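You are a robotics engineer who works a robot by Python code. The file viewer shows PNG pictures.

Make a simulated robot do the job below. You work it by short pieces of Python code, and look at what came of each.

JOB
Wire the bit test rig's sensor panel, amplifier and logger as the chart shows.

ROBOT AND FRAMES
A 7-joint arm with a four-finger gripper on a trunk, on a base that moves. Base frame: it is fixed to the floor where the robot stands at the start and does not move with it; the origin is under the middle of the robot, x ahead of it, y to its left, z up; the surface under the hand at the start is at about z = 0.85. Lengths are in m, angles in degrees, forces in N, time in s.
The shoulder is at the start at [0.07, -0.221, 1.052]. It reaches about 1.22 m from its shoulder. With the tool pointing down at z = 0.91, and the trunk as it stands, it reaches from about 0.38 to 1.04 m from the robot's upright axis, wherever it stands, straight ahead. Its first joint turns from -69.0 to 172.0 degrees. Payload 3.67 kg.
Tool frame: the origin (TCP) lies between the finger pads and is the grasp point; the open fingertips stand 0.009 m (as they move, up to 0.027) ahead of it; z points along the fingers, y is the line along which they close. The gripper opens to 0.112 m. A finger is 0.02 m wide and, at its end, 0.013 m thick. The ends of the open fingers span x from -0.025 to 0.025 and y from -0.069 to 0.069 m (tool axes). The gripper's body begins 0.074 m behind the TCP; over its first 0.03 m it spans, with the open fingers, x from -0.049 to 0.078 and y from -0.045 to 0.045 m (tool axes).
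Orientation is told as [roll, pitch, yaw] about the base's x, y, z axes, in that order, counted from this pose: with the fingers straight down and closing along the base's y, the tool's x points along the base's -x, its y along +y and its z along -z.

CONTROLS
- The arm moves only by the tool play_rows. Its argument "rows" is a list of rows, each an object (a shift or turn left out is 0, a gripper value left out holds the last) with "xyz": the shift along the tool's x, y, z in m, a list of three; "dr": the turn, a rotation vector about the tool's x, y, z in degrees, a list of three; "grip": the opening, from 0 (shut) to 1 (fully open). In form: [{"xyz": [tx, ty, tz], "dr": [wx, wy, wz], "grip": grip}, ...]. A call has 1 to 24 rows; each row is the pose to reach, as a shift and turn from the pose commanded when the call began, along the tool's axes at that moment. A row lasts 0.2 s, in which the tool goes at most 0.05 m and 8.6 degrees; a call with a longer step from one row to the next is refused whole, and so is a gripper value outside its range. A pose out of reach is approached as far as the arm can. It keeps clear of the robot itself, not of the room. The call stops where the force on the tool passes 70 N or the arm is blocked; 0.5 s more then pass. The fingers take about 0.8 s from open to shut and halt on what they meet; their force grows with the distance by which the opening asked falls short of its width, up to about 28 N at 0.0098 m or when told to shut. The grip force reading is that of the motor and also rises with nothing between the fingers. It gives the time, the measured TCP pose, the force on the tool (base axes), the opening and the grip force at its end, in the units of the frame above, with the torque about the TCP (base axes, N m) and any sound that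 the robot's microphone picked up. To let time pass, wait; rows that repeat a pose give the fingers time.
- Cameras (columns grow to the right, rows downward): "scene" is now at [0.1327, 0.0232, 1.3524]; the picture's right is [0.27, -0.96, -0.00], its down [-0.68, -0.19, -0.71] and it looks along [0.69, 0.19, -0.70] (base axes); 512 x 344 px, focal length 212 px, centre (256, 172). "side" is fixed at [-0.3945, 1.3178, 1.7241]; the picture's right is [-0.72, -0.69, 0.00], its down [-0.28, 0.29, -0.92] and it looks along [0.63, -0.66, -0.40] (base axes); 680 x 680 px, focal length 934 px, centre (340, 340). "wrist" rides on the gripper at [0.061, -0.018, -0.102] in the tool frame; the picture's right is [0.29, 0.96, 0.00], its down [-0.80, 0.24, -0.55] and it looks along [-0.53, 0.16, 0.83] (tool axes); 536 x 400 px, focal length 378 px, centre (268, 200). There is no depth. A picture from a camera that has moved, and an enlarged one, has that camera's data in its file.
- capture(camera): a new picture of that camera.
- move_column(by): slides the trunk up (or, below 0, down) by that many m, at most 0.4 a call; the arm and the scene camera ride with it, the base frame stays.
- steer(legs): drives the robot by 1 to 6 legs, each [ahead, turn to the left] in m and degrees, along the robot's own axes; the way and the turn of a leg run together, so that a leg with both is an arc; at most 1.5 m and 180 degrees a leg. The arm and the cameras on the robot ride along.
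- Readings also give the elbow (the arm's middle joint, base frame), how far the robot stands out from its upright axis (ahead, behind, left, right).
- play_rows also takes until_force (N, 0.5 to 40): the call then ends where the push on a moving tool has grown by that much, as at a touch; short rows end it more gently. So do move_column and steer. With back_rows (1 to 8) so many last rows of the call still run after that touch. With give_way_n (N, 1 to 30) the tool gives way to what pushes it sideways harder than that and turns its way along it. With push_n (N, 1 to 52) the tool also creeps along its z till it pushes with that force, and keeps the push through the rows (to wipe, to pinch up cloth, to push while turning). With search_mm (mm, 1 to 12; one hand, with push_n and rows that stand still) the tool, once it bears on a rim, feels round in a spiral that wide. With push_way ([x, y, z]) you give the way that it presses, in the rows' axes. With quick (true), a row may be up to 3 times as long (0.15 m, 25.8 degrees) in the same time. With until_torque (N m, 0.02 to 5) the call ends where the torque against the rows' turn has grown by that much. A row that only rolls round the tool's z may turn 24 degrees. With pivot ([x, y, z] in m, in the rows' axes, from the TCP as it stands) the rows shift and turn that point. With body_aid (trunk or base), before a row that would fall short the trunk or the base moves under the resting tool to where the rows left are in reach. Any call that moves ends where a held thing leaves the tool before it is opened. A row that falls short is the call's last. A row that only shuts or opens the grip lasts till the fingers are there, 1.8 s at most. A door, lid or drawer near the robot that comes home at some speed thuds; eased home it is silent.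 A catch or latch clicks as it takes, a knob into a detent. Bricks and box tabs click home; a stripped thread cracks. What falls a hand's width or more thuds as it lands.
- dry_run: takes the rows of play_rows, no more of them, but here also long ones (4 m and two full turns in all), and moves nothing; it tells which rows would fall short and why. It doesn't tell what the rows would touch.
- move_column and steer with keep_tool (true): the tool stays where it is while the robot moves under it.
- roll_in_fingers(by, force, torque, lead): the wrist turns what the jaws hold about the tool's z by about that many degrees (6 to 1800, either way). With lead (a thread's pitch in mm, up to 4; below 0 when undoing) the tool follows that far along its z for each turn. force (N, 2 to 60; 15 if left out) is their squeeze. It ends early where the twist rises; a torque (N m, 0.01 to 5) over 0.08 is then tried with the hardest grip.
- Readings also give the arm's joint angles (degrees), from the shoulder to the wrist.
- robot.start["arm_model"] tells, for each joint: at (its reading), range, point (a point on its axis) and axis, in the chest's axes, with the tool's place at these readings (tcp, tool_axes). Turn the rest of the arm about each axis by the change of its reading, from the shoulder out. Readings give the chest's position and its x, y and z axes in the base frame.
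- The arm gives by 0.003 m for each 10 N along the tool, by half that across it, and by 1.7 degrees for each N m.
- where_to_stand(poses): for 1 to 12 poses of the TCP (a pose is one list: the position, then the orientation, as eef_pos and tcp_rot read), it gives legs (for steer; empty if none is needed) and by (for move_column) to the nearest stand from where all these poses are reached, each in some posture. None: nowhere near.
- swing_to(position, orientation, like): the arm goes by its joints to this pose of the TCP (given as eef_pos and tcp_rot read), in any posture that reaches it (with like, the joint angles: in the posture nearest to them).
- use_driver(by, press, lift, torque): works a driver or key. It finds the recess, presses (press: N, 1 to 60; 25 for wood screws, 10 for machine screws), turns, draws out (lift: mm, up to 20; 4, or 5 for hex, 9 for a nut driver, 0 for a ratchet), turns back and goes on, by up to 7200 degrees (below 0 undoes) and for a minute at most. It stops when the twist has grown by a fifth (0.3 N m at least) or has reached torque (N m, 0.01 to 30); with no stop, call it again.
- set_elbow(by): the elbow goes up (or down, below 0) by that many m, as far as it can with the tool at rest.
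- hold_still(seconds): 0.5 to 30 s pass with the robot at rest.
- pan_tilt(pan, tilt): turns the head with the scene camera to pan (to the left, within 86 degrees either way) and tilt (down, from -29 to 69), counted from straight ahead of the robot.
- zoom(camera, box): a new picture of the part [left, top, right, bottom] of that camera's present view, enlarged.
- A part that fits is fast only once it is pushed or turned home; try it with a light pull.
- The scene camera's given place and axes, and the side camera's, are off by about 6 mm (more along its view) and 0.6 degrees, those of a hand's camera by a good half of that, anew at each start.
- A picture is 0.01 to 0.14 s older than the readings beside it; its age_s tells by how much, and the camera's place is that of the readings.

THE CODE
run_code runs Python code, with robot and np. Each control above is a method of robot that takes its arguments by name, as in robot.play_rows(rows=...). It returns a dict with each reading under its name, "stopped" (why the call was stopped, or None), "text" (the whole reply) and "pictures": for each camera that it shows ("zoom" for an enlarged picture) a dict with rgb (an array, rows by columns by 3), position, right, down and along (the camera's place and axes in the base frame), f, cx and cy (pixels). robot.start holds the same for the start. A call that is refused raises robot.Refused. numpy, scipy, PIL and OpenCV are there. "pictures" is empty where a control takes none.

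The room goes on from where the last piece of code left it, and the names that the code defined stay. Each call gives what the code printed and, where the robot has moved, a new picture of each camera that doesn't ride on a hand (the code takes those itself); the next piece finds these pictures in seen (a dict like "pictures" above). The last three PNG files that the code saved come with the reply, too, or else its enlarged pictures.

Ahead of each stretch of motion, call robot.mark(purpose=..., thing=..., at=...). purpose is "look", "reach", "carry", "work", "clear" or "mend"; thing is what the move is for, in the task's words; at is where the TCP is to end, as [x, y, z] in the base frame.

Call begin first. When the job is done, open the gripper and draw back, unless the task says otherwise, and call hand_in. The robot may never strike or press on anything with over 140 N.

Request:
begin()

```text
The code runs in /workdir/runs/start0.
clock: 0.0
eef_pos: [0.6353, 0.0206, 1.1512]
tcp_rot: [0.0, 0.0, 0.0]
ft_force: [-0.1, 0.0, -0.8]
ft_torque: [0.01, -0.03, 0.0]
opening: 0.112
gripper_force: 0.1
joint angles: [165.6, -3.3, 24.7, 100.9, -3.4, -64.6, 26.2]
elbow: [0.2298, -0.1744, 1.5454]
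trunk travel left (down, up): [-0.5, 0.34]
robot x, y, heading: [0.0021, 0.0019, -0.2]
stands out: [0.699, 0.28, 0.3, 0.3]
chest position: [0.0005, 0.0002, 1.0507]
chest axes: [[1.0, 0.0, -0.0001], [0.0, 1.0, 0.0002], [0.0001, -0.0002, 1.0]]
head pan, tilt: [15.8, 44.6]
at 0 s; pictures: scene, side
```

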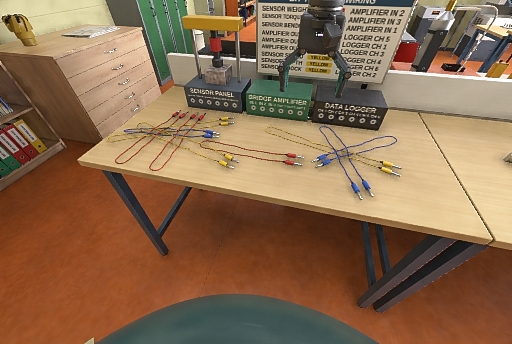

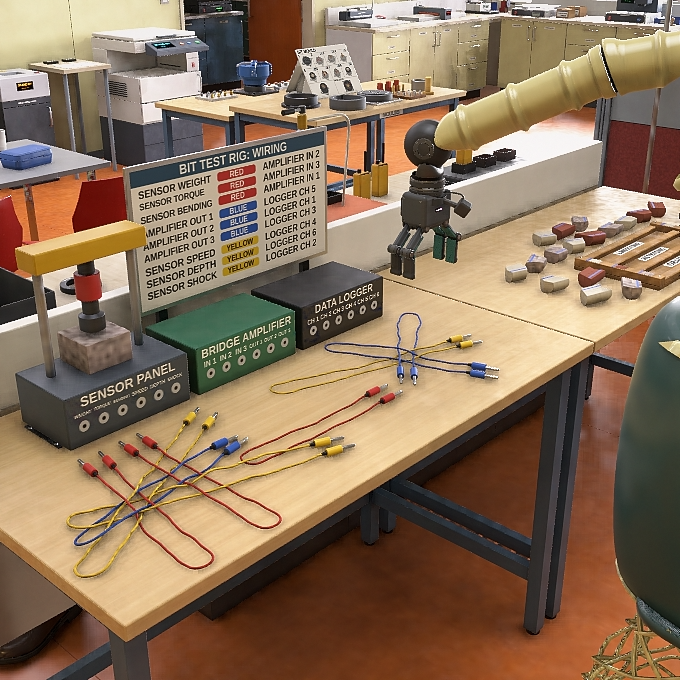

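```python
from PIL import Image
import json
def save(p,name,scale=1):
    im=Image.fromarray(p['rgb'])
    if scale!=1: im=im.resize((int(im.width*scale),int(im.height*scale)),Image.LANCZOS)
    im.save(name)
print(robot.start.keys())
print(robot.start['arm_model'])
for k,v in robot.start['pictures'].items(): print(k,{a:b for a,b in v.items() if a!='rgb'})
r=robot.zoom(camera='side',box=[115,115,345,325]); z1=r['pictures']['zoom']; save(z1,'a.png')
print({a:b for a,b in z1.items() if a!='rgb'}, z1['rgb'].shape)
r=robot.zoom(camera='side',box=[10,300,210,470]); z2=r['pictures']['zoom']; save(z2,'b.png')
r=robot.zoom(camera='side',box=[180,250,400,410]); z3=r['pictures']['zoom']; save(z3,'c.png')
```

```text
dict_keys(['stopped', 'text', 'clock', 'eef_pos', 'tcp_rot', 'ft_force', 'ft_torque', 'opening', 'gripper_force', 'joint angles', 'elbow', 'trunk travel left (down, up)', 'robot x, y, heading', 'stands out', 'chest position', 'chest axes', 'head pan, tilt', 'pictures', 'arm_model'])
{'at': [165.58, -3.32, 24.73, 100.91, -3.37, -64.65, 26.19], 'range': [[-66.0, 170.0], [-23.0, 147.0], [-147.0, 147.0], [2.0, 144.0], [-164.0, 164.0], [-115.0, 115.0], [-172.0, 172.0]], 'point': [[0.0699, -0.136, 0.0001], [0.0699, -0.2213, 0.0001], [0.1086, -0.2122, 0.151], [0.231, -0.1758, 0.4938], [0.3705, -0.1095, 0.461], [0.6352, 0.0207, 0.3213], [0.6352, 0.0207, 0.2663]], 'axis': [[0.0, -1.0, 0.0002], [0.9685, 0.0, -0.2488], [0.2484, 0.0581, 0.9669], [-0.4183, 0.9068, 0.053], [0.8109, 0.3991, -0.428], [0.4417, -0.8972, 0.0002], [0.0003, -0.0001, -1.0]], 'slides': [False, False, False, False, False, False, False], 'tcp': [0.6352, 0.0207, 0.0998], 'tool_axes': [[-1.0, -0.0004, -0.0003], [-0.0004, 1.0, -0.0001], [0.0003, -0.0001, -1.0]]}
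scene {'position': array([0.1327, 0.0232, 1.3524]), 'right': array([ 2.722e-01, -9.622e-01, -2.000e-04]), 'down': array([-0.6756, -0.191 , -0.7121]), 'along': array([ 0.6852,  0.194 , -0.7021]), 'f': 212.5, 'cx': 256.0, 'cy': 172.0, 'age_s': 0.112}
wrist {'position': array([0.5724, 0.0023, 1.2553]), 'right': array([-2.869e-01,  9.580e-01, -2.000e-04]), 'down': array([0.797 , 0.2388, 0.5547]), 'along': array([ 0.5315,  0.159 , -0.8321]), 'f': 378.5, 'cx': 268.0, 'cy': 200.0, 'age_s': 0.131}
side {'position': array([-0.3945,  1.3178,  1.7241]), 'right': array([-0.7206, -0.6934,  0.    ]), 'down': array([-0.2791,  0.29  , -0.9154]), 'along': array([ 0.6347, -0.6596, -0.4025]), 'f': 934.1, 'cx': 340.0, 'cy': 340.0, 'age_s': 0.123}
{'position': array([-0.3945,  1.3178,  1.7241]), 'right': array([-0.7206, -0.6934,  0.    ]), 'down': array([-0.2791,  0.29  , -0.9154]), 'along': array([ 0.6347, -0.6596, -0.4025]), 'f': 2761.8, 'cx': 665.2, 'cy': 694.8, 'age_s': 0.123} (680, 680, 3)
at 0 s; pictures: a.png, b.png, c.png
```

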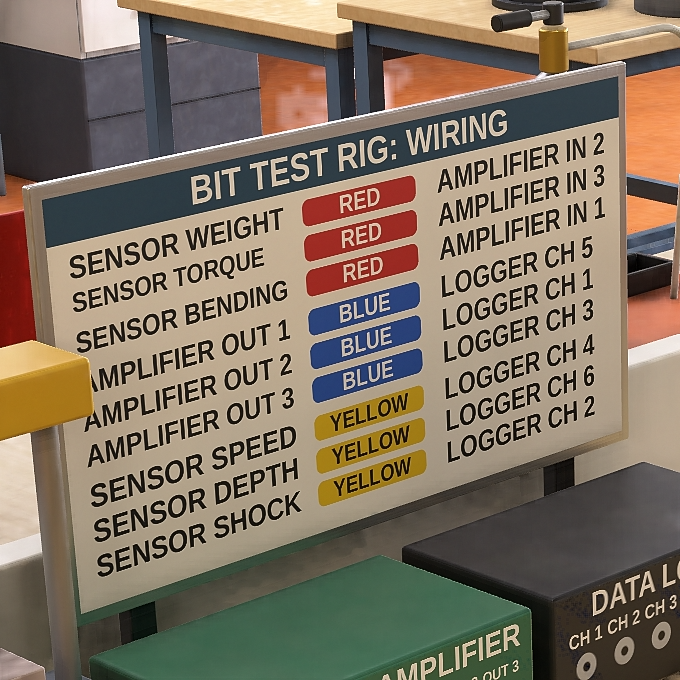

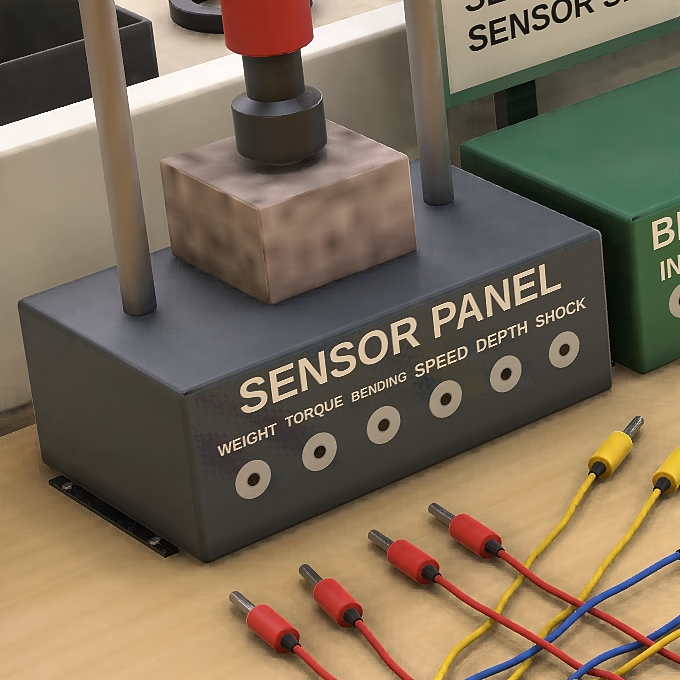

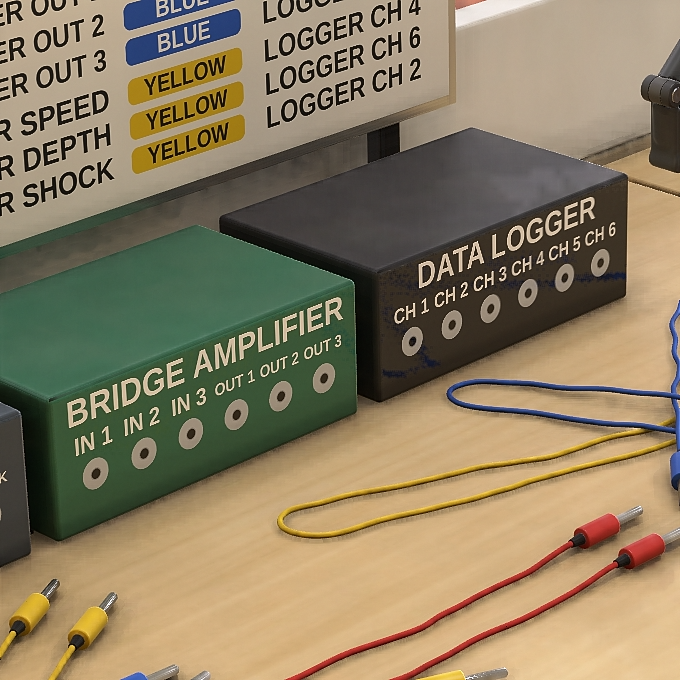

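```python
r=robot.zoom(camera='side',box=[55,395,295,595]); z4=r['pictures']['zoom']; save(z4,'a.png',1.5)
r=robot.zoom(camera='side',box=[225,295,510,480]); z5=r['pictures']['zoom']; save(z5,'b.png',1.5)
r=robot.zoom(camera='scene',box=[90,70,420,210]); z6=r['pictures']['zoom']; save(z6,'c.png',2)
print(z6['rgb'].shape)
```

```text
(344, 512, 3)
at 0 s; pictures: a.png, b.png, c.png
```

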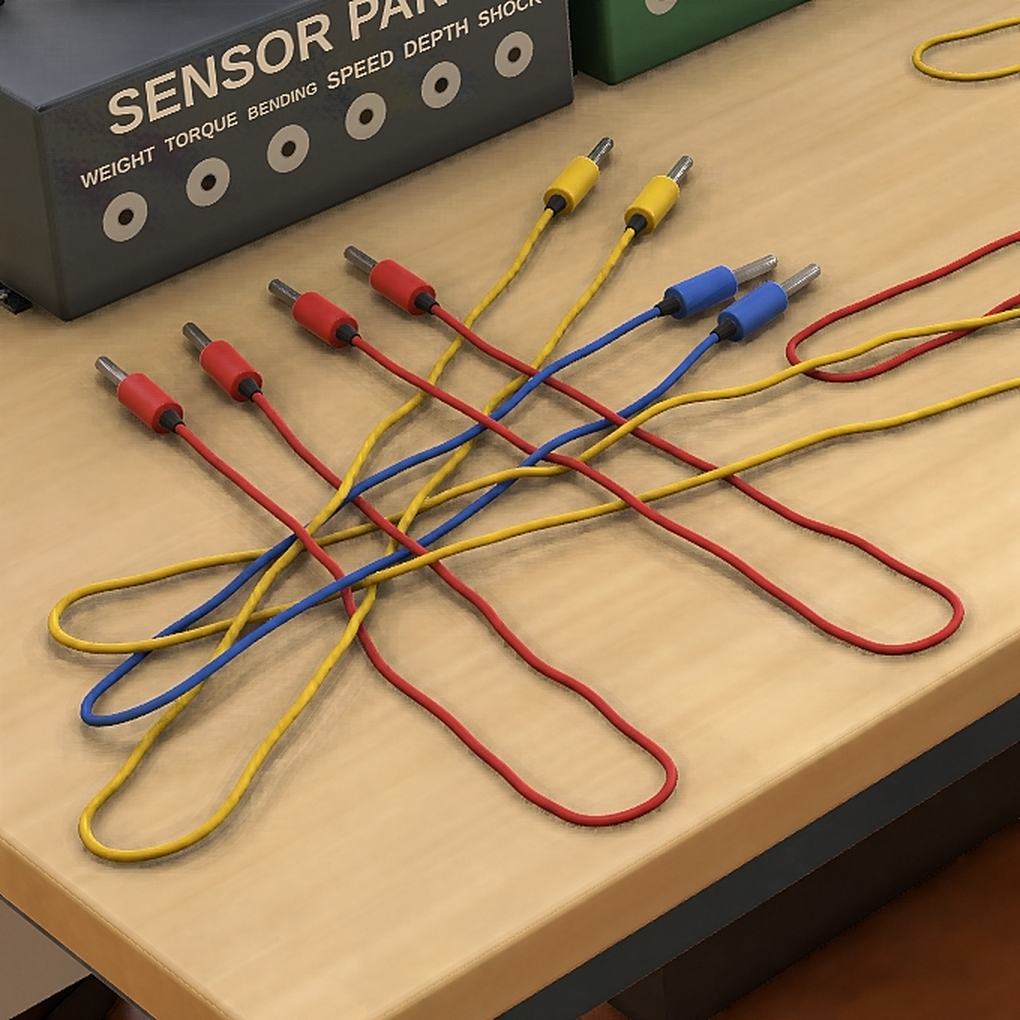

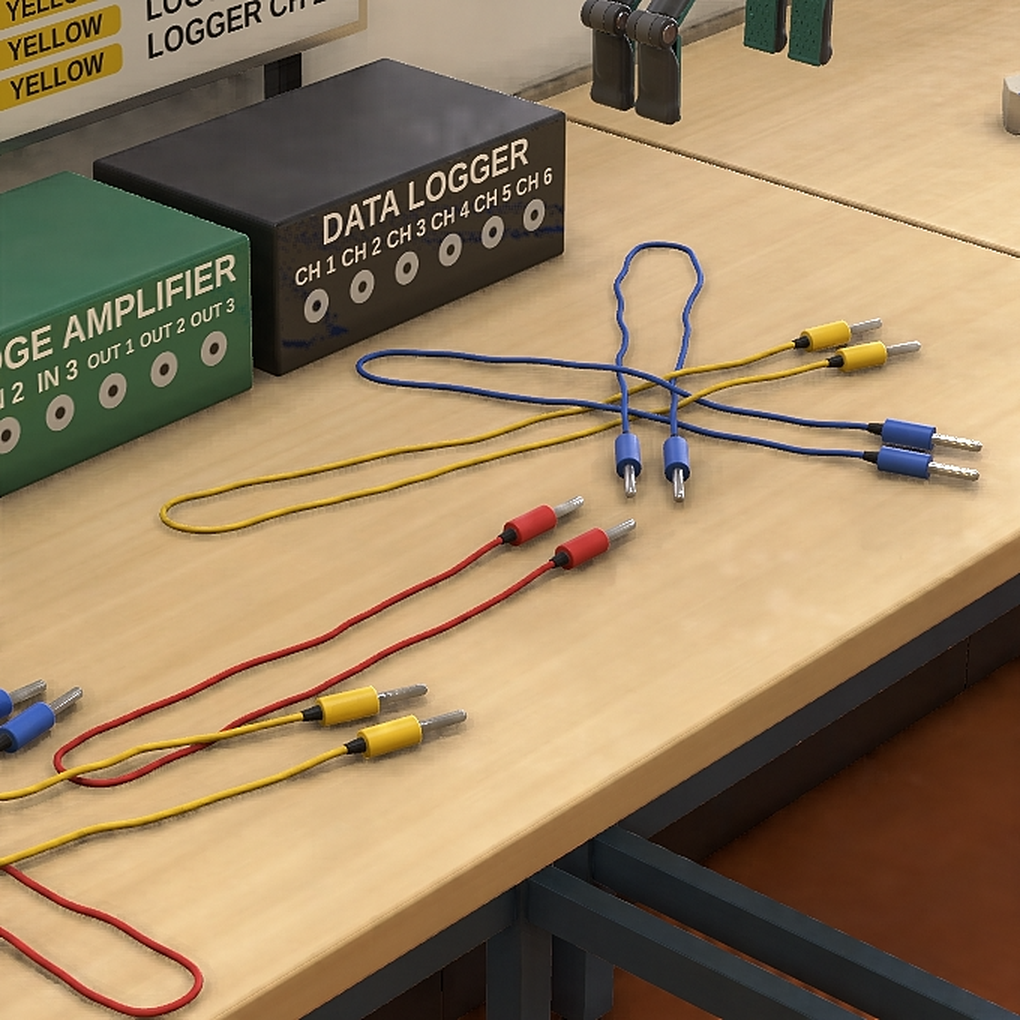

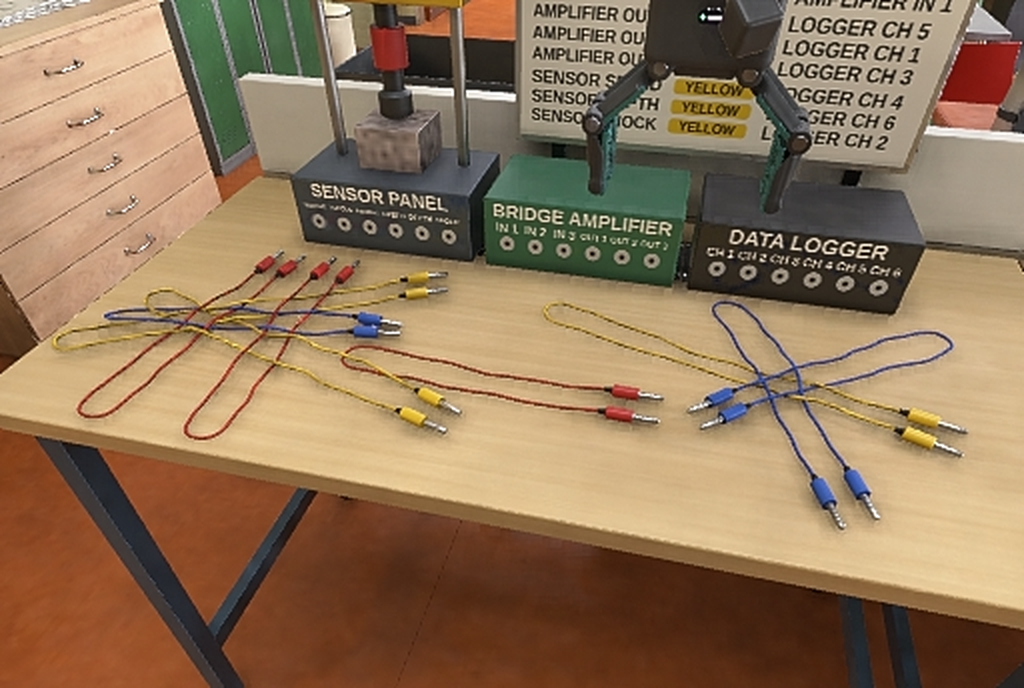

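```python
w0=robot.capture(camera='wrist')['pictures']['wrist']; save(w0,'a.png',2)
r=robot.zoom(camera='scene',box=[180,70,290,130]); z7=r['pictures']['zoom']; save(z7,'b.png',2)
r=robot.zoom(camera='scene',box=[285,75,395,135]); z8=r['pictures']['zoom']; save(z8,'c.png',2)
print({a:b for a,b in z7.items() if a!='rgb'})
```

```text
{'position': array([0.1327, 0.0232, 1.3524]), 'right': array([ 2.722e-01, -9.622e-01, -2.000e-04]), 'down': array([-0.6756, -0.191 , -0.7121]), 'along': array([ 0.6852,  0.194 , -0.7021]), 'f': 989.0, 'cx': 353.7, 'cy': 507.1, 'age_s': 0.112}
at 0 s; pictures: a.png, b.png, c.png
```

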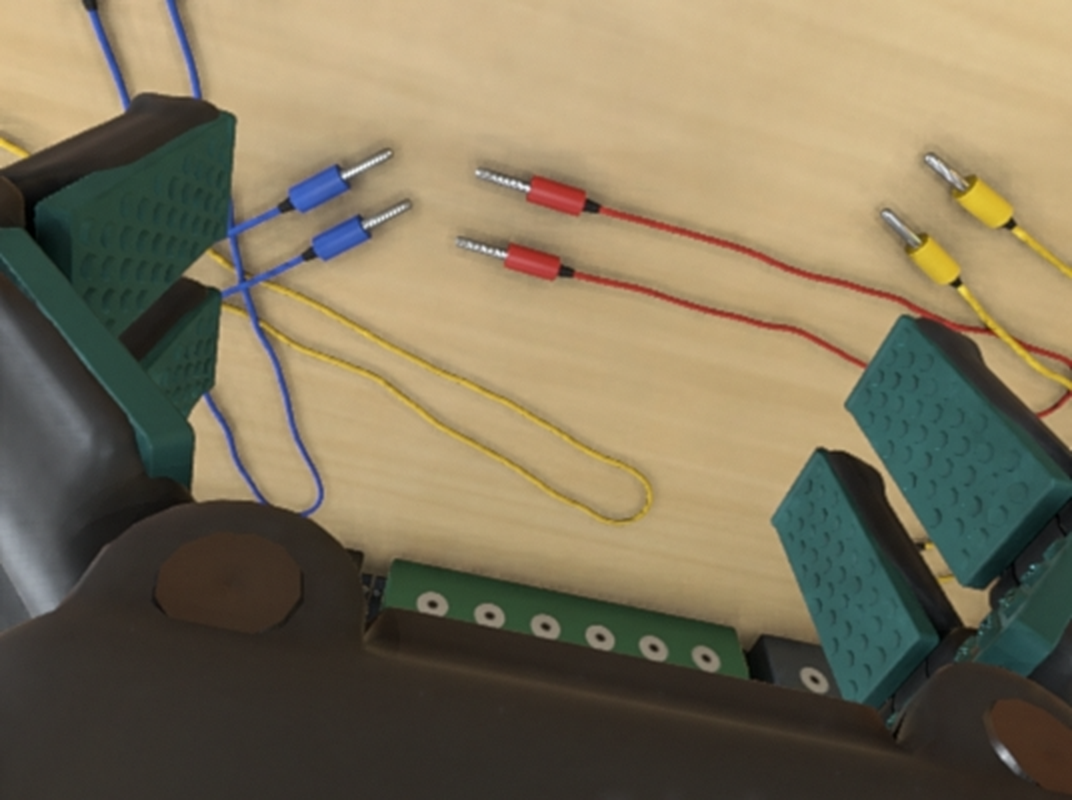

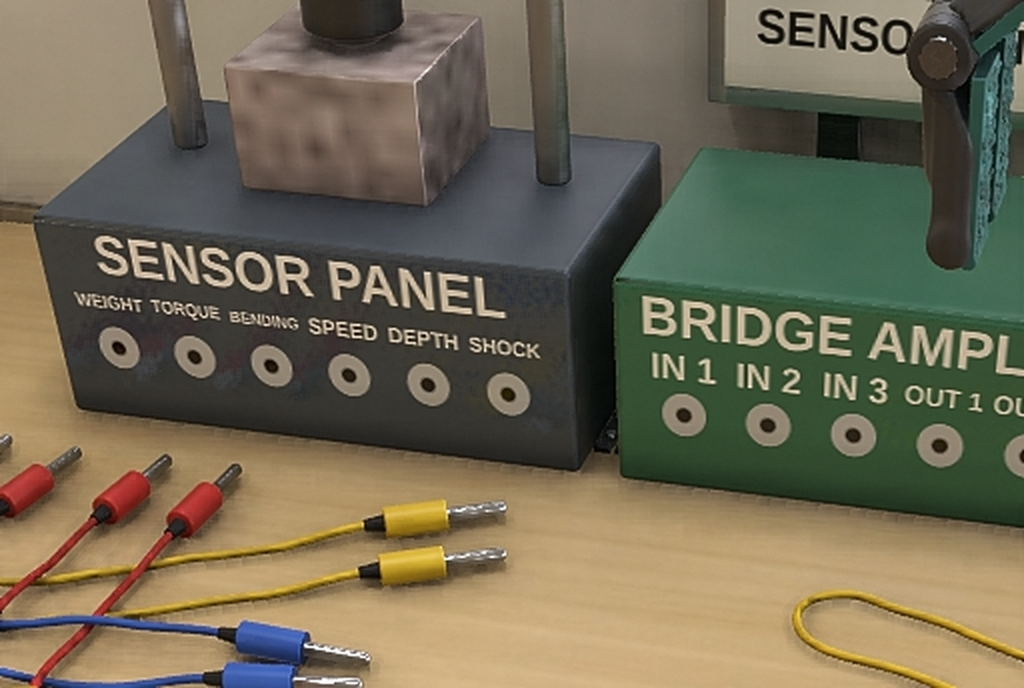

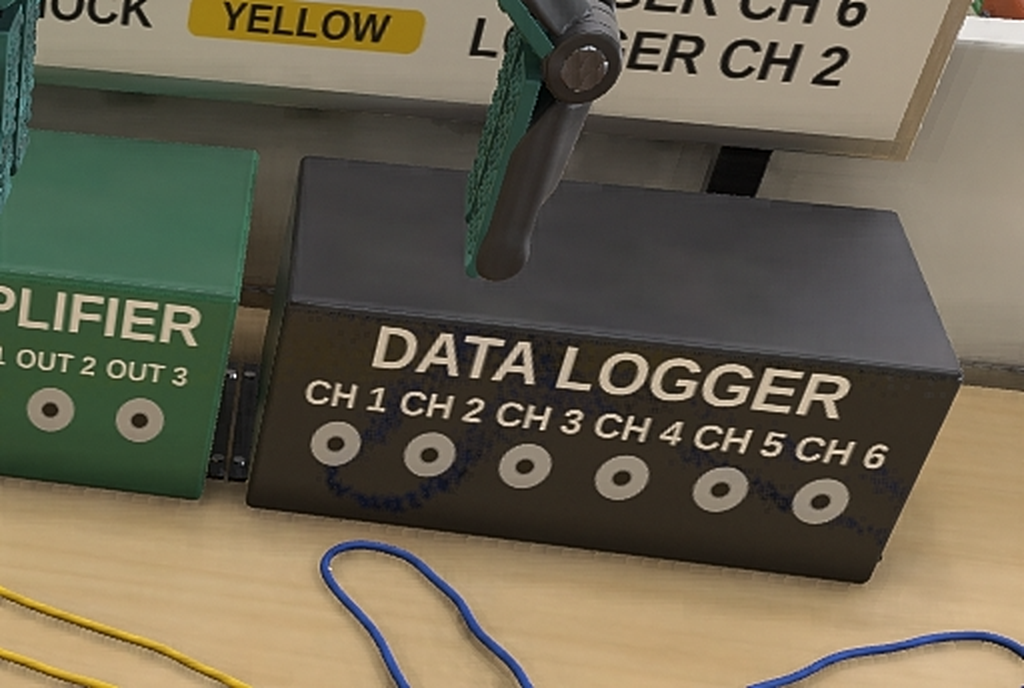

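```python
import cv2
from scipy.spatial.transform import Rotation as Rot
from scipy.optimize import least_squares
np.set_printoptions(precision=4,suppress=True,linewidth=160)
def ray(p,u,v):
    d=p['along']+p['right']*(u-p['cx'])/p['f']+p['down']*(v-p['cy'])/p['f']
    return np.array(p['position']),d/np.linalg.norm(d)
def proj(p,X):
    d=np.array(X)-p['position']
    z=d@p['along']
    return np.stack([p['cx']+p['f']*(d@p['right'])/z,p['cy']+p['f']*(d@p['down'])/z],-1)
def tri(rays):
    A=np.zeros((3,3));b=np.zeros(3)
    for o,d in rays:
        M=np.eye(3)-np.outer(d,d);A+=M;b+=M@o
    X=np.linalg.solve(A,b)
    return X,[np.linalg.norm(np.cross(X-o,d)) for o,d in rays]
def onz(p,u,v,z):
    o,d=ray(p,u,v); return o+d*(z-o[2])/d[2]
def rings(p,amin=60,amax=20000,dbg=False):
    im=p['rgb'].astype(float)
    g=cv2.GaussianBlur(im.min(2),(0,0),0.8)
    out=[]
    for th in (105,90,120,75,135,60):
        m=(g>th).astype(np.uint8)
        cs,h=cv2.findContours(m,cv2.RETR_CCOMP,cv2.CHAIN_APPROX_NONE)
        for i,c in enumerate(cs):
            if h[0][i][3]!=-1 or h[0][i][2]==-1 or len(c)<12: continue
            a=cv2.contourArea(c)
            if not amin<a<amax: continue
            (x,y),(w,hh),ang=cv2.fitEllipse(c)
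            if abs(a/(np.pi*w*hh/4)-1)>0.04 or min(w,hh)/max(w,hh)<0.3: continue
            ch=cs[h[0][i][2]]
            ra=cv2.contourArea(ch)/a
            if not 0.04<ra<0.3: continue
            if any(np.hypot(x-o[0],y-o[1])<5 for o in out): continue
            out.append((x+0.5,y+0.5,w,hh,ra))
    return sorted(out)
Z={}
for nm,cam,box in [('sS','side',[65,365,185,445]),('sA','side',[195,315,305,395]),('sL','side',[290,280,400,360]),
                   ('cS','scene',[180,75,265,125]),('cA','scene',[235,80,320,130]),('cL','scene',[305,85,390,135]),('wA','wrist',[190,270,440,360])]:
    p=robot.zoom(camera=cam,box=box)['pictures']['zoom']; Z[nm]=p
    print(nm); 
    for q in rings(p): print('  ',np.round(q,2))
```

```text
sS
   [110.24 458.82  51.2   67.93   0.19]
   [220.73 412.62  49.94  67.05   0.18]
   [327.59 368.04  48.67  65.63   0.18]
   [358.71 288.75  14.05  17.21   0.3 ]
   [431.06 324.87  47.1   64.17   0.19]
   [531.39 283.06  46.12  63.09   0.18]
   [628.61 242.4   44.81  62.03   0.18]
sA
   [ 98.66 452.3   45.38  65.05   0.18]
   [195.34 411.99  44.34  64.39   0.17]
   [289.11 372.71  43.29  63.28   0.17]
   [380.23 334.69  41.9   62.41   0.17]
   [468.83 297.69  40.72  61.21   0.18]
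   [555.05 261.68  39.75  60.54   0.17]
sL
   [144.53 404.35  36.88  58.28   0.18]
   [223.85 371.24  36.32  57.51   0.18]
   [300.95 339.07  34.72  56.94   0.18]
   [375.9  307.76  34.02  56.09   0.18]
   [449.01 277.29  33.15  55.28   0.18]
   [520.46 247.54  32.21  54.61   0.19]
cS
   [ 77.16 174.12  19.16  27.76   0.27]
   [126.18 179.94  19.86  27.81   0.27]
   [175.71 185.87  20.43  28.14   0.25]
   [226.17 191.91  21.39  28.08   0.24]
   [277.2  197.93  21.98  27.88   0.24]
   [329.11 204.12  22.36  27.85   0.25]
   [442.72 217.64  23.7   27.41   0.24]
   [497.14 224.1   24.3   27.59   0.23]
cA
   [111.36 187.56  23.41  27.12   0.25]
   [165.73 194.01  24.1   27.2    0.24]
   [221.   200.54  25.19  27.79   0.23]
   [276.98 207.22  25.21  27.54   0.24]
   [334.03 214.03  25.39  27.68   0.24]
   [391.66 220.91  25.71  28.44   0.23]
cL
   [ 96.94 205.96  25.46  29.81   0.23]
   [157.66 213.28  25.67  30.95   0.22]
   [219.41 220.51  25.56  32.36   0.22]
   [282.12 227.98  25.52  33.35   0.21]
   [345.81 235.6   25.32  34.09   0.22]
   [410.6  243.3   25.31  35.3    0.21]
wA
   [ 56.43 190.04  20.85  32.43   0.24]
   [117.67 202.36  21.21  31.73   0.24]
   [177.45 214.46  21.5   31.11   0.23]
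   [235.99 226.24  21.41  31.17   0.21]
   [293.28 237.74  20.81  31.22   0.22]
   [349.57 249.    20.08  31.69   0.22]
   [465.79 271.87  18.09  32.51   0.23]
at 0 s; pictures: 015_zoom.png, 016_zoom.png, 017_zoom.png
```

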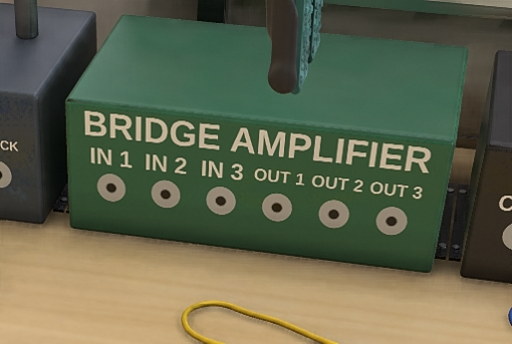

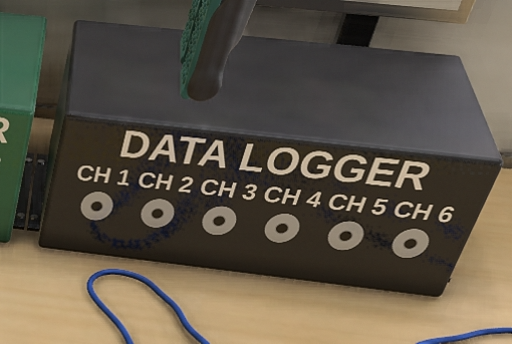

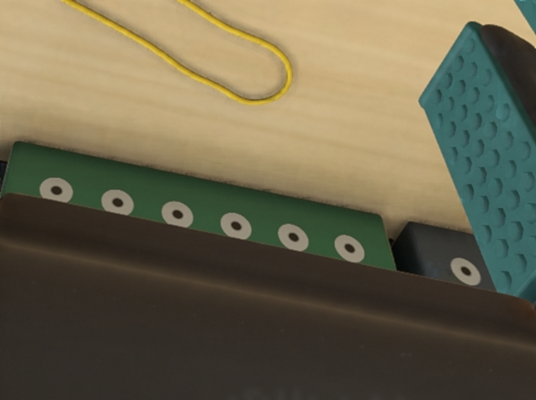

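```python
obs={}
def add(name,p,uv): obs.setdefault(name,[]).append((p,np.array(uv[:2])))
R_=lambda n:[q for q in rings(Z[n]) if q[2]>18]
for n,b in [('sS','S'),('sA','A'),('sL','L'),('cS','S'),('cA','A'),('cL','L')]:
    for i,q in enumerate(R_(n)[:6]): add(b+str(i+1),Z[n],q)
for nm,q in zip(['A6','A5','A4','A3','A2','A1','S6'],R_('wA')): add(nm,Z['wA'],q)
S0={}
for k,v in obs.items():
    X,e=tri([ray(p,*uv) for p,uv in v[:2]]); S0[k]=X
    s=''
    if len(v)>2:
        X2,e2=tri([ray(p,*uv) for p,uv in v]); s=f'{X2} {np.round(e2,4)}'
    print(k,X,np.round(e,4),s)
```

```text
S1 [0.9675 0.5676 0.8953] [0.0055 0.0055] 
S2 [0.9684 0.526  0.8955] [0.0054 0.0054] 
S3 [0.9691 0.4845 0.8958] [0.0053 0.0053] 
S4 [0.9699 0.4429 0.8961] [0.0052 0.0052] 
S5 [0.9705 0.4015 0.8964] [0.0051 0.0051] 
S6 [0.9712 0.3601 0.8967] [0.005 0.005] [0.984  0.3554 0.8916] [0.0043 0.0113 0.0083]
A1 [0.9725 0.2716 0.8975] [0.0048 0.0048] [0.9849 0.2659 0.8922] [0.0041 0.011  0.0081]
A2 [0.9729 0.2303 0.898 ] [0.0047 0.0047] [0.9852 0.2241 0.8926] [0.004  0.0108 0.008 ]
A3 [0.9735 0.1891 0.8984] [0.0047 0.0047] [0.9853 0.1825 0.893 ] [0.0039 0.0105 0.0078]
A4 [0.9738 0.148  0.8989] [0.0046 0.0046] [0.9852 0.141  0.8936] [0.0038 0.0103 0.0077]
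A5 [0.9743 0.1068 0.8994] [0.0045 0.0045] [0.985  0.0996 0.8943] [0.0037 0.0099 0.0075]
A6 [0.9744 0.066  0.9   ] [0.0044 0.0044] [0.9845 0.0584 0.8951] [0.0037 0.0097 0.0075]
L1 [ 0.9748 -0.0215  0.9012] [0.0042 0.0042] 
L2 [ 0.9748 -0.0621  0.9019] [0.0042 0.0042] 
L3 [ 0.9748 -0.1026  0.9027] [0.0041 0.0041] 
L4 [ 0.9747 -0.143   0.9034] [0.004 0.004] 
L5 [ 0.9746 -0.1831  0.9042] [0.004 0.004] 
L6 [ 0.9742 -0.2231  0.905 ] [0.0039 0.0039]
at 0 s; pictures: none, as the robot has not moved
```

```python
Z['p1']=robot.zoom(camera='side',box=[325,355,440,470])['pictures']['zoom']; save(Z['p1'],'a.png',1.5)
Z['p2']=robot.zoom(camera='wrist',box=[130,50,310,160])['pictures']['zoom']; save(Z['p2'],'b.png',2)
Z['p3']=robot.zoom(camera='scene',box=[265,130,350,187])['pictures']['zoom']; save(Z['p3'],'c.png',2)
```

```text
at 0 s; pictures: a.png, b.png, c.png
```

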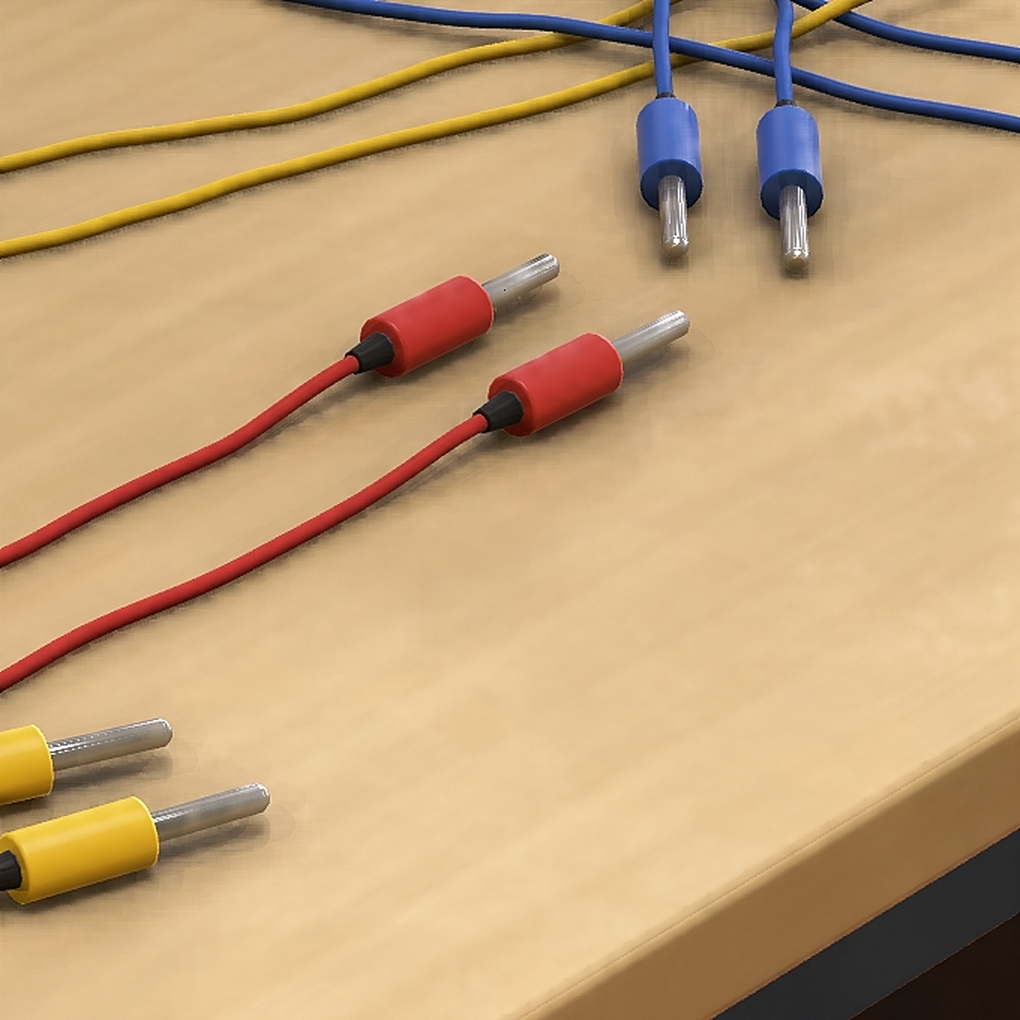

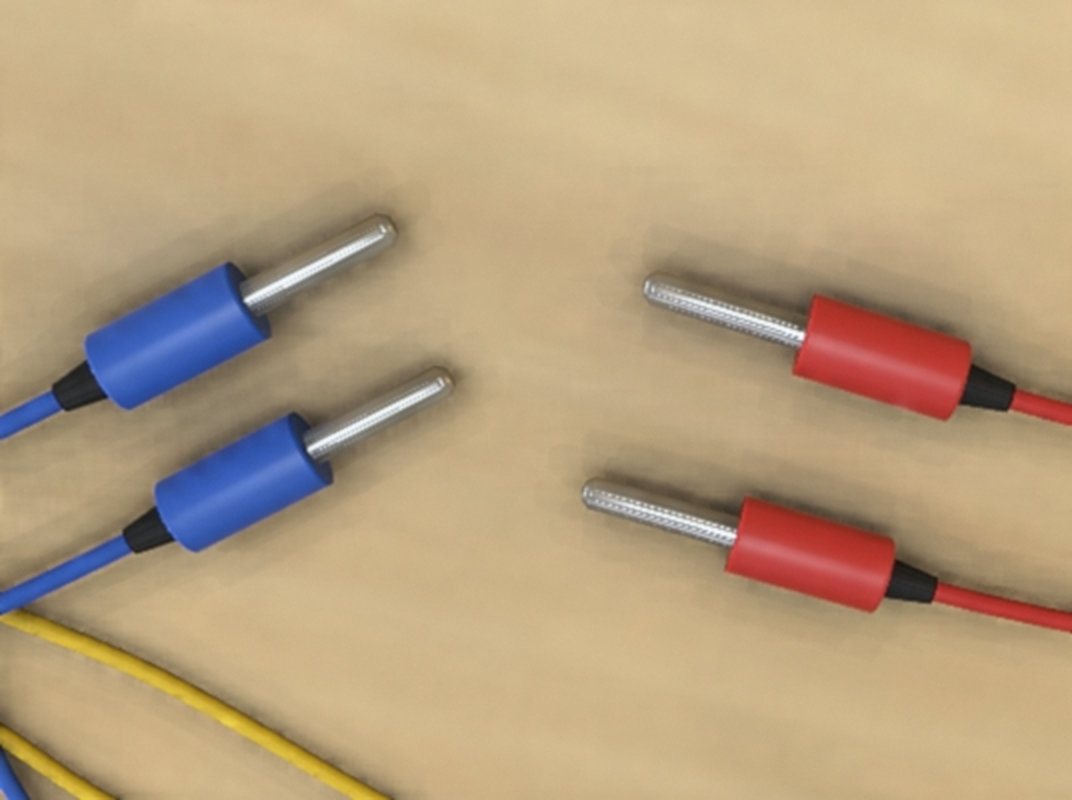

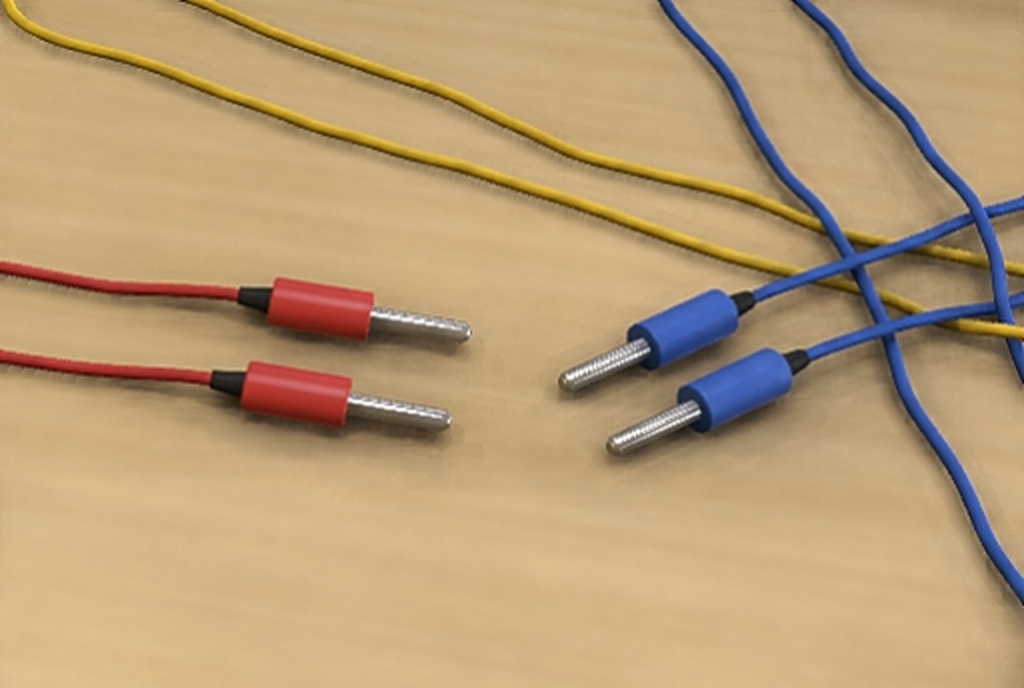

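```python
def cmask(rgb,col):
    hsv=cv2.cvtColor(cv2.GaussianBlur(rgb,(0,0),0.7),cv2.COLOR_RGB2HSV).astype(float)
    H=hsv[...,0]*2;S=hsv[...,1]/255;V=hsv[...,2]/255
    if col=='r': m=((H<12)|(H>340))&(S>0.5)&(V>0.2)
    if col=='b': m=(H>200)&(H<245)&(S>0.35)&(V>0.15)
    if col=='y': m=(H>35)&(H<58)&(S>0.68)&(V>0.28)
    return m.astype(np.uint8)
def bodies(p,col,z=0.858,D=0.015):
    m=cmask(p['rgb'],col)
    h,w=m.shape
    c=onz(p,w/2,h/2,z); dist=(c-p['position'])@p['along']
    k=max(3,int(0.5*D*p['f']/dist))|1
    m=cv2.morphologyEx(m,cv2.MORPH_CLOSE,cv2.getStructuringElement(cv2.MORPH_ELLIPSE,(3,3)))
    mo=cv2.morphologyEx(m,cv2.MORPH_OPEN,cv2.getStructuringElement(cv2.MORPH_ELLIPSE,(k,k)))
    n,lab,st,ce=cv2.connectedComponentsWithStats(mo)
    out=[]
    for i in range(1,n):
        x,y,ww,hh,a=st[i]
        if x<=0 or y<=0 or x+ww>=w or y+hh>=h: continue
        pts=np.argwhere(lab==i)[:,::-1].astype(np.int32)
        hull=cv2.convexHull(pts); M=cv2.moments(hull)
        if M['m00']<1: continue
        u,v=M['m10']/M['m00']+.5,M['m01']/M['m00']+.5
        X=onz(p,u,v,z); d=(X-p['position'])@p['along']
        am=M['m00']*(d/p['f'])**2*1e6
        if 150<am<900: out.append((u,v,X,am))
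    return out
tiles={'side':[[65,400,180,515],[165,390,280,505],[300,370,415,485],[390,310,505,425]],
       'scene':[[150,95,250,162],[195,135,320,219],[300,135,410,209]],'wrist':[[130,50,310,160],[400,50,536,160]]}
det=[]
for cam,bs in tiles.items():
    for b in bs:
        p=robot.zoom(camera=cam,box=b)['pictures']['zoom']
        for col in 'rby':
            for u,v,X,am in bodies(p,col):
                if X[0]<0.95: det.append((cam,col,p,u,v,X,am)); print(cam,col,X,round(am))
Image.fromarray(np.zeros((8,8,3),np.uint8)).save('a.png')
```

```text
side r [0.9029 0.4798 0.858 ] 305
side r [0.9044 0.5189 0.858 ] 294
side r [0.898  0.5698 0.858 ] 286
side r [0.8998 0.6078 0.858 ] 295
side b [0.8016 0.3903 0.858 ] 350
side b [0.774  0.3842 0.858 ] 333
side y [0.9212 0.3679 0.858 ] 277
side y [0.8808 0.3538 0.858 ] 268
side r [0.74   0.0373 0.858 ] 328
side r [0.6993 0.0386 0.858 ] 331
side y [0.6655 0.2613 0.858 ] 277
side y [0.6285 0.2675 0.858 ] 271
side b [ 0.6571 -0.2074  0.858 ] 393
side b [ 0.7647 -0.0737  0.858 ] 227
side b [ 0.7407 -0.0898  0.858 ] 239
side b [ 0.6357 -0.1741  0.858 ] 395
side y [ 0.7797 -0.2921  0.858 ] 309
side y [ 0.7432 -0.2807  0.858 ] 309
scene r [0.878  0.6151 0.858 ] 346
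scene r [0.8766 0.5787 0.858 ] 347
scene r [0.8842 0.5292 0.858 ] 321
scene r [0.8837 0.4904 0.858 ] 308
scene y [0.8964 0.3834 0.858 ] 265
scene y [0.8574 0.369  0.858 ] 259
scene y [0.6594 0.2741 0.858 ] 355
scene r [0.7308 0.0596 0.858 ] 392
scene r [0.6912 0.0606 0.858 ] 399
scene y [0.6598 0.275  0.858 ] 323
scene y [0.623  0.2808 0.858 ] 337
scene b [ 0.7526 -0.0474  0.858 ] 362
scene b [ 0.7295 -0.0631  0.858 ] 370
scene b [ 0.6537 -0.1856  0.858 ] 388
scene b [ 0.6324 -0.1529  0.858 ] 369
scene y [ 0.771  -0.2635  0.858 ] 284
scene y [ 0.7363 -0.2537  0.858 ] 288
wrist r [0.697  0.0529 0.858 ] 375
wrist r [0.7367 0.0516 0.858 ] 350
wrist b [ 0.7308 -0.0717  0.858 ] 441
wrist b [ 0.7549 -0.0564  0.858 ] 425
wrist y [0.636  0.2749 0.858 ] 384
wrist y [0.6726 0.2674 0.858 ] 381
at 0 s; pictures: a.png
```

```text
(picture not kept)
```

```python
CAL={c:np.zeros(6) for c in ('side','scene','wrist')}
def corr(p,cam,c=None):
    c=CAL[cam] if c is None else c
    Rg=np.stack([p['right'],p['down'],p['along']],1)
    U,_,Vt=np.linalg.svd(Rg); Rg=U@Vt
    Rn=Rg@Rot.from_rotvec(c[3:]).as_matrix()
    q=dict(p); q['position']=p['position']+Rg@c[:3]; q['right'],q['down'],q['along']=Rn.T
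    return q
def camof(p):
    P=p['position']
    if abs(P[1]-1.3178)<1e-3: return 'side'
    return p.get('cam') or ('scene' if P[0]<0.3 else 'wrist')
SOBS=[(k,camof(p),p,uv) for k,v in obs.items() for p,uv in v]
# cluster plugs
sd=[d for d in det if d[0]=='side']
POBS=[]
for i,d in enumerate(sd): POBS.append((i,'side',d[2],np.array(d[3:5])))
for d in det:
    if d[0]=='side': continue
    off=np.array([0.012,-0.016,0]) if d[0]=='scene' else np.array([0.003,-0.014,0])
    if d[0]=='scene' and d[5][1]>0.35: off=np.array([0.022,-0.011,0])
    j=min([i for i in range(len(sd)) if sd[i][1]==d[1]],key=lambda i:np.linalg.norm(sd[i][5]-d[5]-off))
    POBS.append((j,d[0],d[2],np.array(d[3:5])))
def sockpos(s,k):
    # s: x0,ang,z,pitch,yS,yA,yL
    y=s[4+'SAL'.index(k[0])]-(int(k[1])-3.5)*s[3]
    return np.array([s[0]+np.tan(s[1])*(y-0.17),y,s[2]])
PRI={'side':[.004,.004,.008]+[.007]*3,'scene':[.004,.004,.008]+[.007]*3,'wrist':[.002,.002,.004]+[.004]*3}
def angres(p,cam,c,X,uv):
    q=corr(p,cam,c); d=(X-q['position'])@q['along']
    return (proj(q,X)-uv)/q['f']*d   # metres at the object
def res(x):
    C=dict(zip(CAL,x[:18].reshape(3,6))); s=x[18:25]; zp=x[25]; P=x[26:].reshape(-1,2)
    r=[C[c]/PRI[c] for c in C]
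    for k,cam,p,uv in SOBS: r.append(angres(p,cam,C[cam],sockpos(s,k),uv)/0.0002)
    for j,cam,p,uv in POBS: r.append(angres(p,cam,C[cam],np.r_[P[j],zp],uv)/0.0006)
    r.append([(zp-0.8575)/0.003])
    return np.concatenate(r)
x0=np.r_[np.zeros(18),[0.98,0,0.895,0.0415,0.46,0.165,-0.13],0.858,np.concatenate([d[5][:2] for d in sd])]
sol=least_squares(res,x0,x_scale=0.001,loss='soft_l1'); x=sol.x
cov=np.linalg.inv(sol.jac.T@sol.jac); sg=np.sqrt(np.diag(cov))
print(x[:18].reshape(3,6)); print(x[18:26],sg[18:26]); print(np.std(res(x)[18:]))
for c,v in zip(list(CAL),x[:18].reshape(3,6)): CAL[c]=v
SK=x[18:25].copy()
for d,P in zip(sd,x[26:].reshape(-1,2)): print(d[1],P)
PL0=x[26:].reshape(-1,2).copy()
def topview(ps,x0=0.45,x1=1.05,y0=-0.45,y1=0.9,res_=0.001,z=0.852,grid=True):
    xs=np.arange(x1,x0,-res_); ys=np.arange(y1,y0,-res_)
    Y,X=np.meshgrid(ys,xs); G=np.stack([X,Y,np.full_like(X,z)],-1)
    out=np.zeros(X.shape+(3,),np.uint8)
    for p in ps:
        uv=proj(p,G).astype(np.float32)-0.5
        h,w=p['rgb'].shape[:2]
        ok=(uv[...,0]>0)&(uv[...,0]<w-1)&(uv[...,1]>0)&(uv[...,1]<h-1)&((G-p['position'])@p['along']>0)
        im=cv2.remap(p['rgb'],uv[...,0],uv[...,1],cv2.INTER_CUBIC); out[ok]=im[ok]
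    if grid:
        st=0.1 if x1-x0>0.3 else 0.02
        for xx in np.arange(np.ceil(x0/st)*st,x1,st):
            r_=int(round((x1-xx)/res_)); cv2.line(out,(0,r_),(12,r_),(0,0,0),1); cv2.putText(out,f'{xx:.2f}',(14,r_+4),0,0.4,(0,0,0),1)
            for yy in np.arange(np.ceil(y0/st)*st,y1,st):
                c_=int(round((y1-yy)/res_)); cv2.drawMarker(out,(c_,r_),(0,0,0),cv2.MARKER_CROSS,5,1)
        for yy in np.arange(np.ceil(y0/st)*st,y1,st):
            c_=int(round((y1-yy)/res_)); cv2.putText(out,f'{yy:.2f}',(c_-14,out.shape[0]-4),0,0.4,(255,255,255),1)
    return out
def zc(cam,box):
    p=robot.zoom(camera=cam,box=[int(round(b)) for b in box])['pictures']['zoom']; p['cam']=cam; return corr(p,cam)
def capc(cam):
    p=robot.capture(camera=cam)['pictures'][cam]; p['cam']=cam; return corr(p,cam)
def sidetiles(): return [zc('side',b) for b in ([0,290,340,630],[260,260,600,600],[40,380,290,630],[270,280,520,530],[150,360,370,580])]
T0=sidetiles()
Image.fromarray(topview(T0)).save('a.png')
```

```text
[[-0.0018  0.0062  0.0094  0.0001  0.0001  0.0023]
 [ 0.0033  0.0023 -0.0041  0.004   0.007   0.0082]
 [ 0.0005  0.0007 -0.0042  0.007   0.0014 -0.0145]]
[ 0.9882 -0.0215  0.8897  0.0418  0.4577  0.159  -0.1398  0.8578] [0.0047 0.0032 0.0027 0.0003 0.0041 0.003  0.0032 0.0027]
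1.083024151865687
r [0.8961 0.4844]
r [0.8972 0.5236]
r [0.8908 0.5741]
r [0.8931 0.6113]
b [0.7956 0.3964]
b [0.7683 0.3905]
y [0.9103 0.3767]
y [0.8706 0.3625]
r [0.7335 0.0499]
r [0.6934 0.0511]
y [0.6647 0.2669]
y [0.6279 0.2733]
b [ 0.6524 -0.1957]
b [ 0.7543 -0.0581]
b [ 0.7305 -0.0738]
b [ 0.6312 -0.1626]
y [ 0.7708 -0.2759]
y [ 0.7355 -0.2655]
at 0 s; pictures: a.png
```

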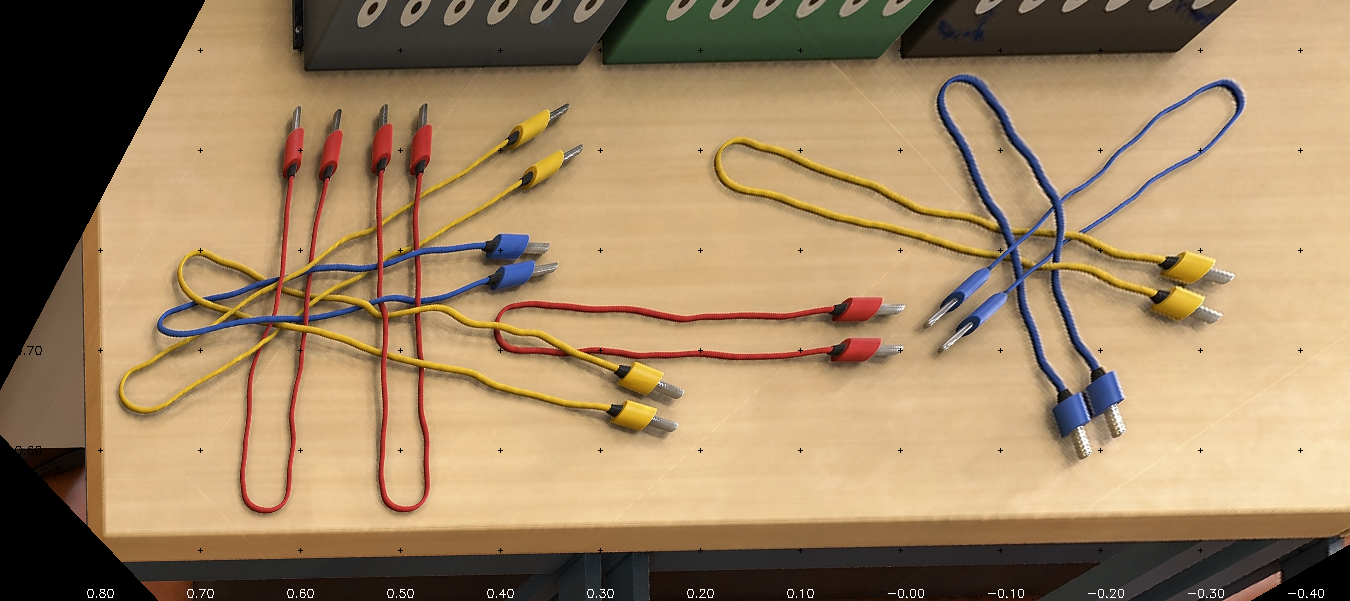

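```python
save(zc('side',[105,470,185,550]),'a.png',1.5)
save(zc('side',[145,440,235,520]),'b.png',1.5)
save(zc('side',[375,330,440,385]),'c.png',1.5)
```

```text
at 0 s; pictures: a.png, b.png, c.png
```

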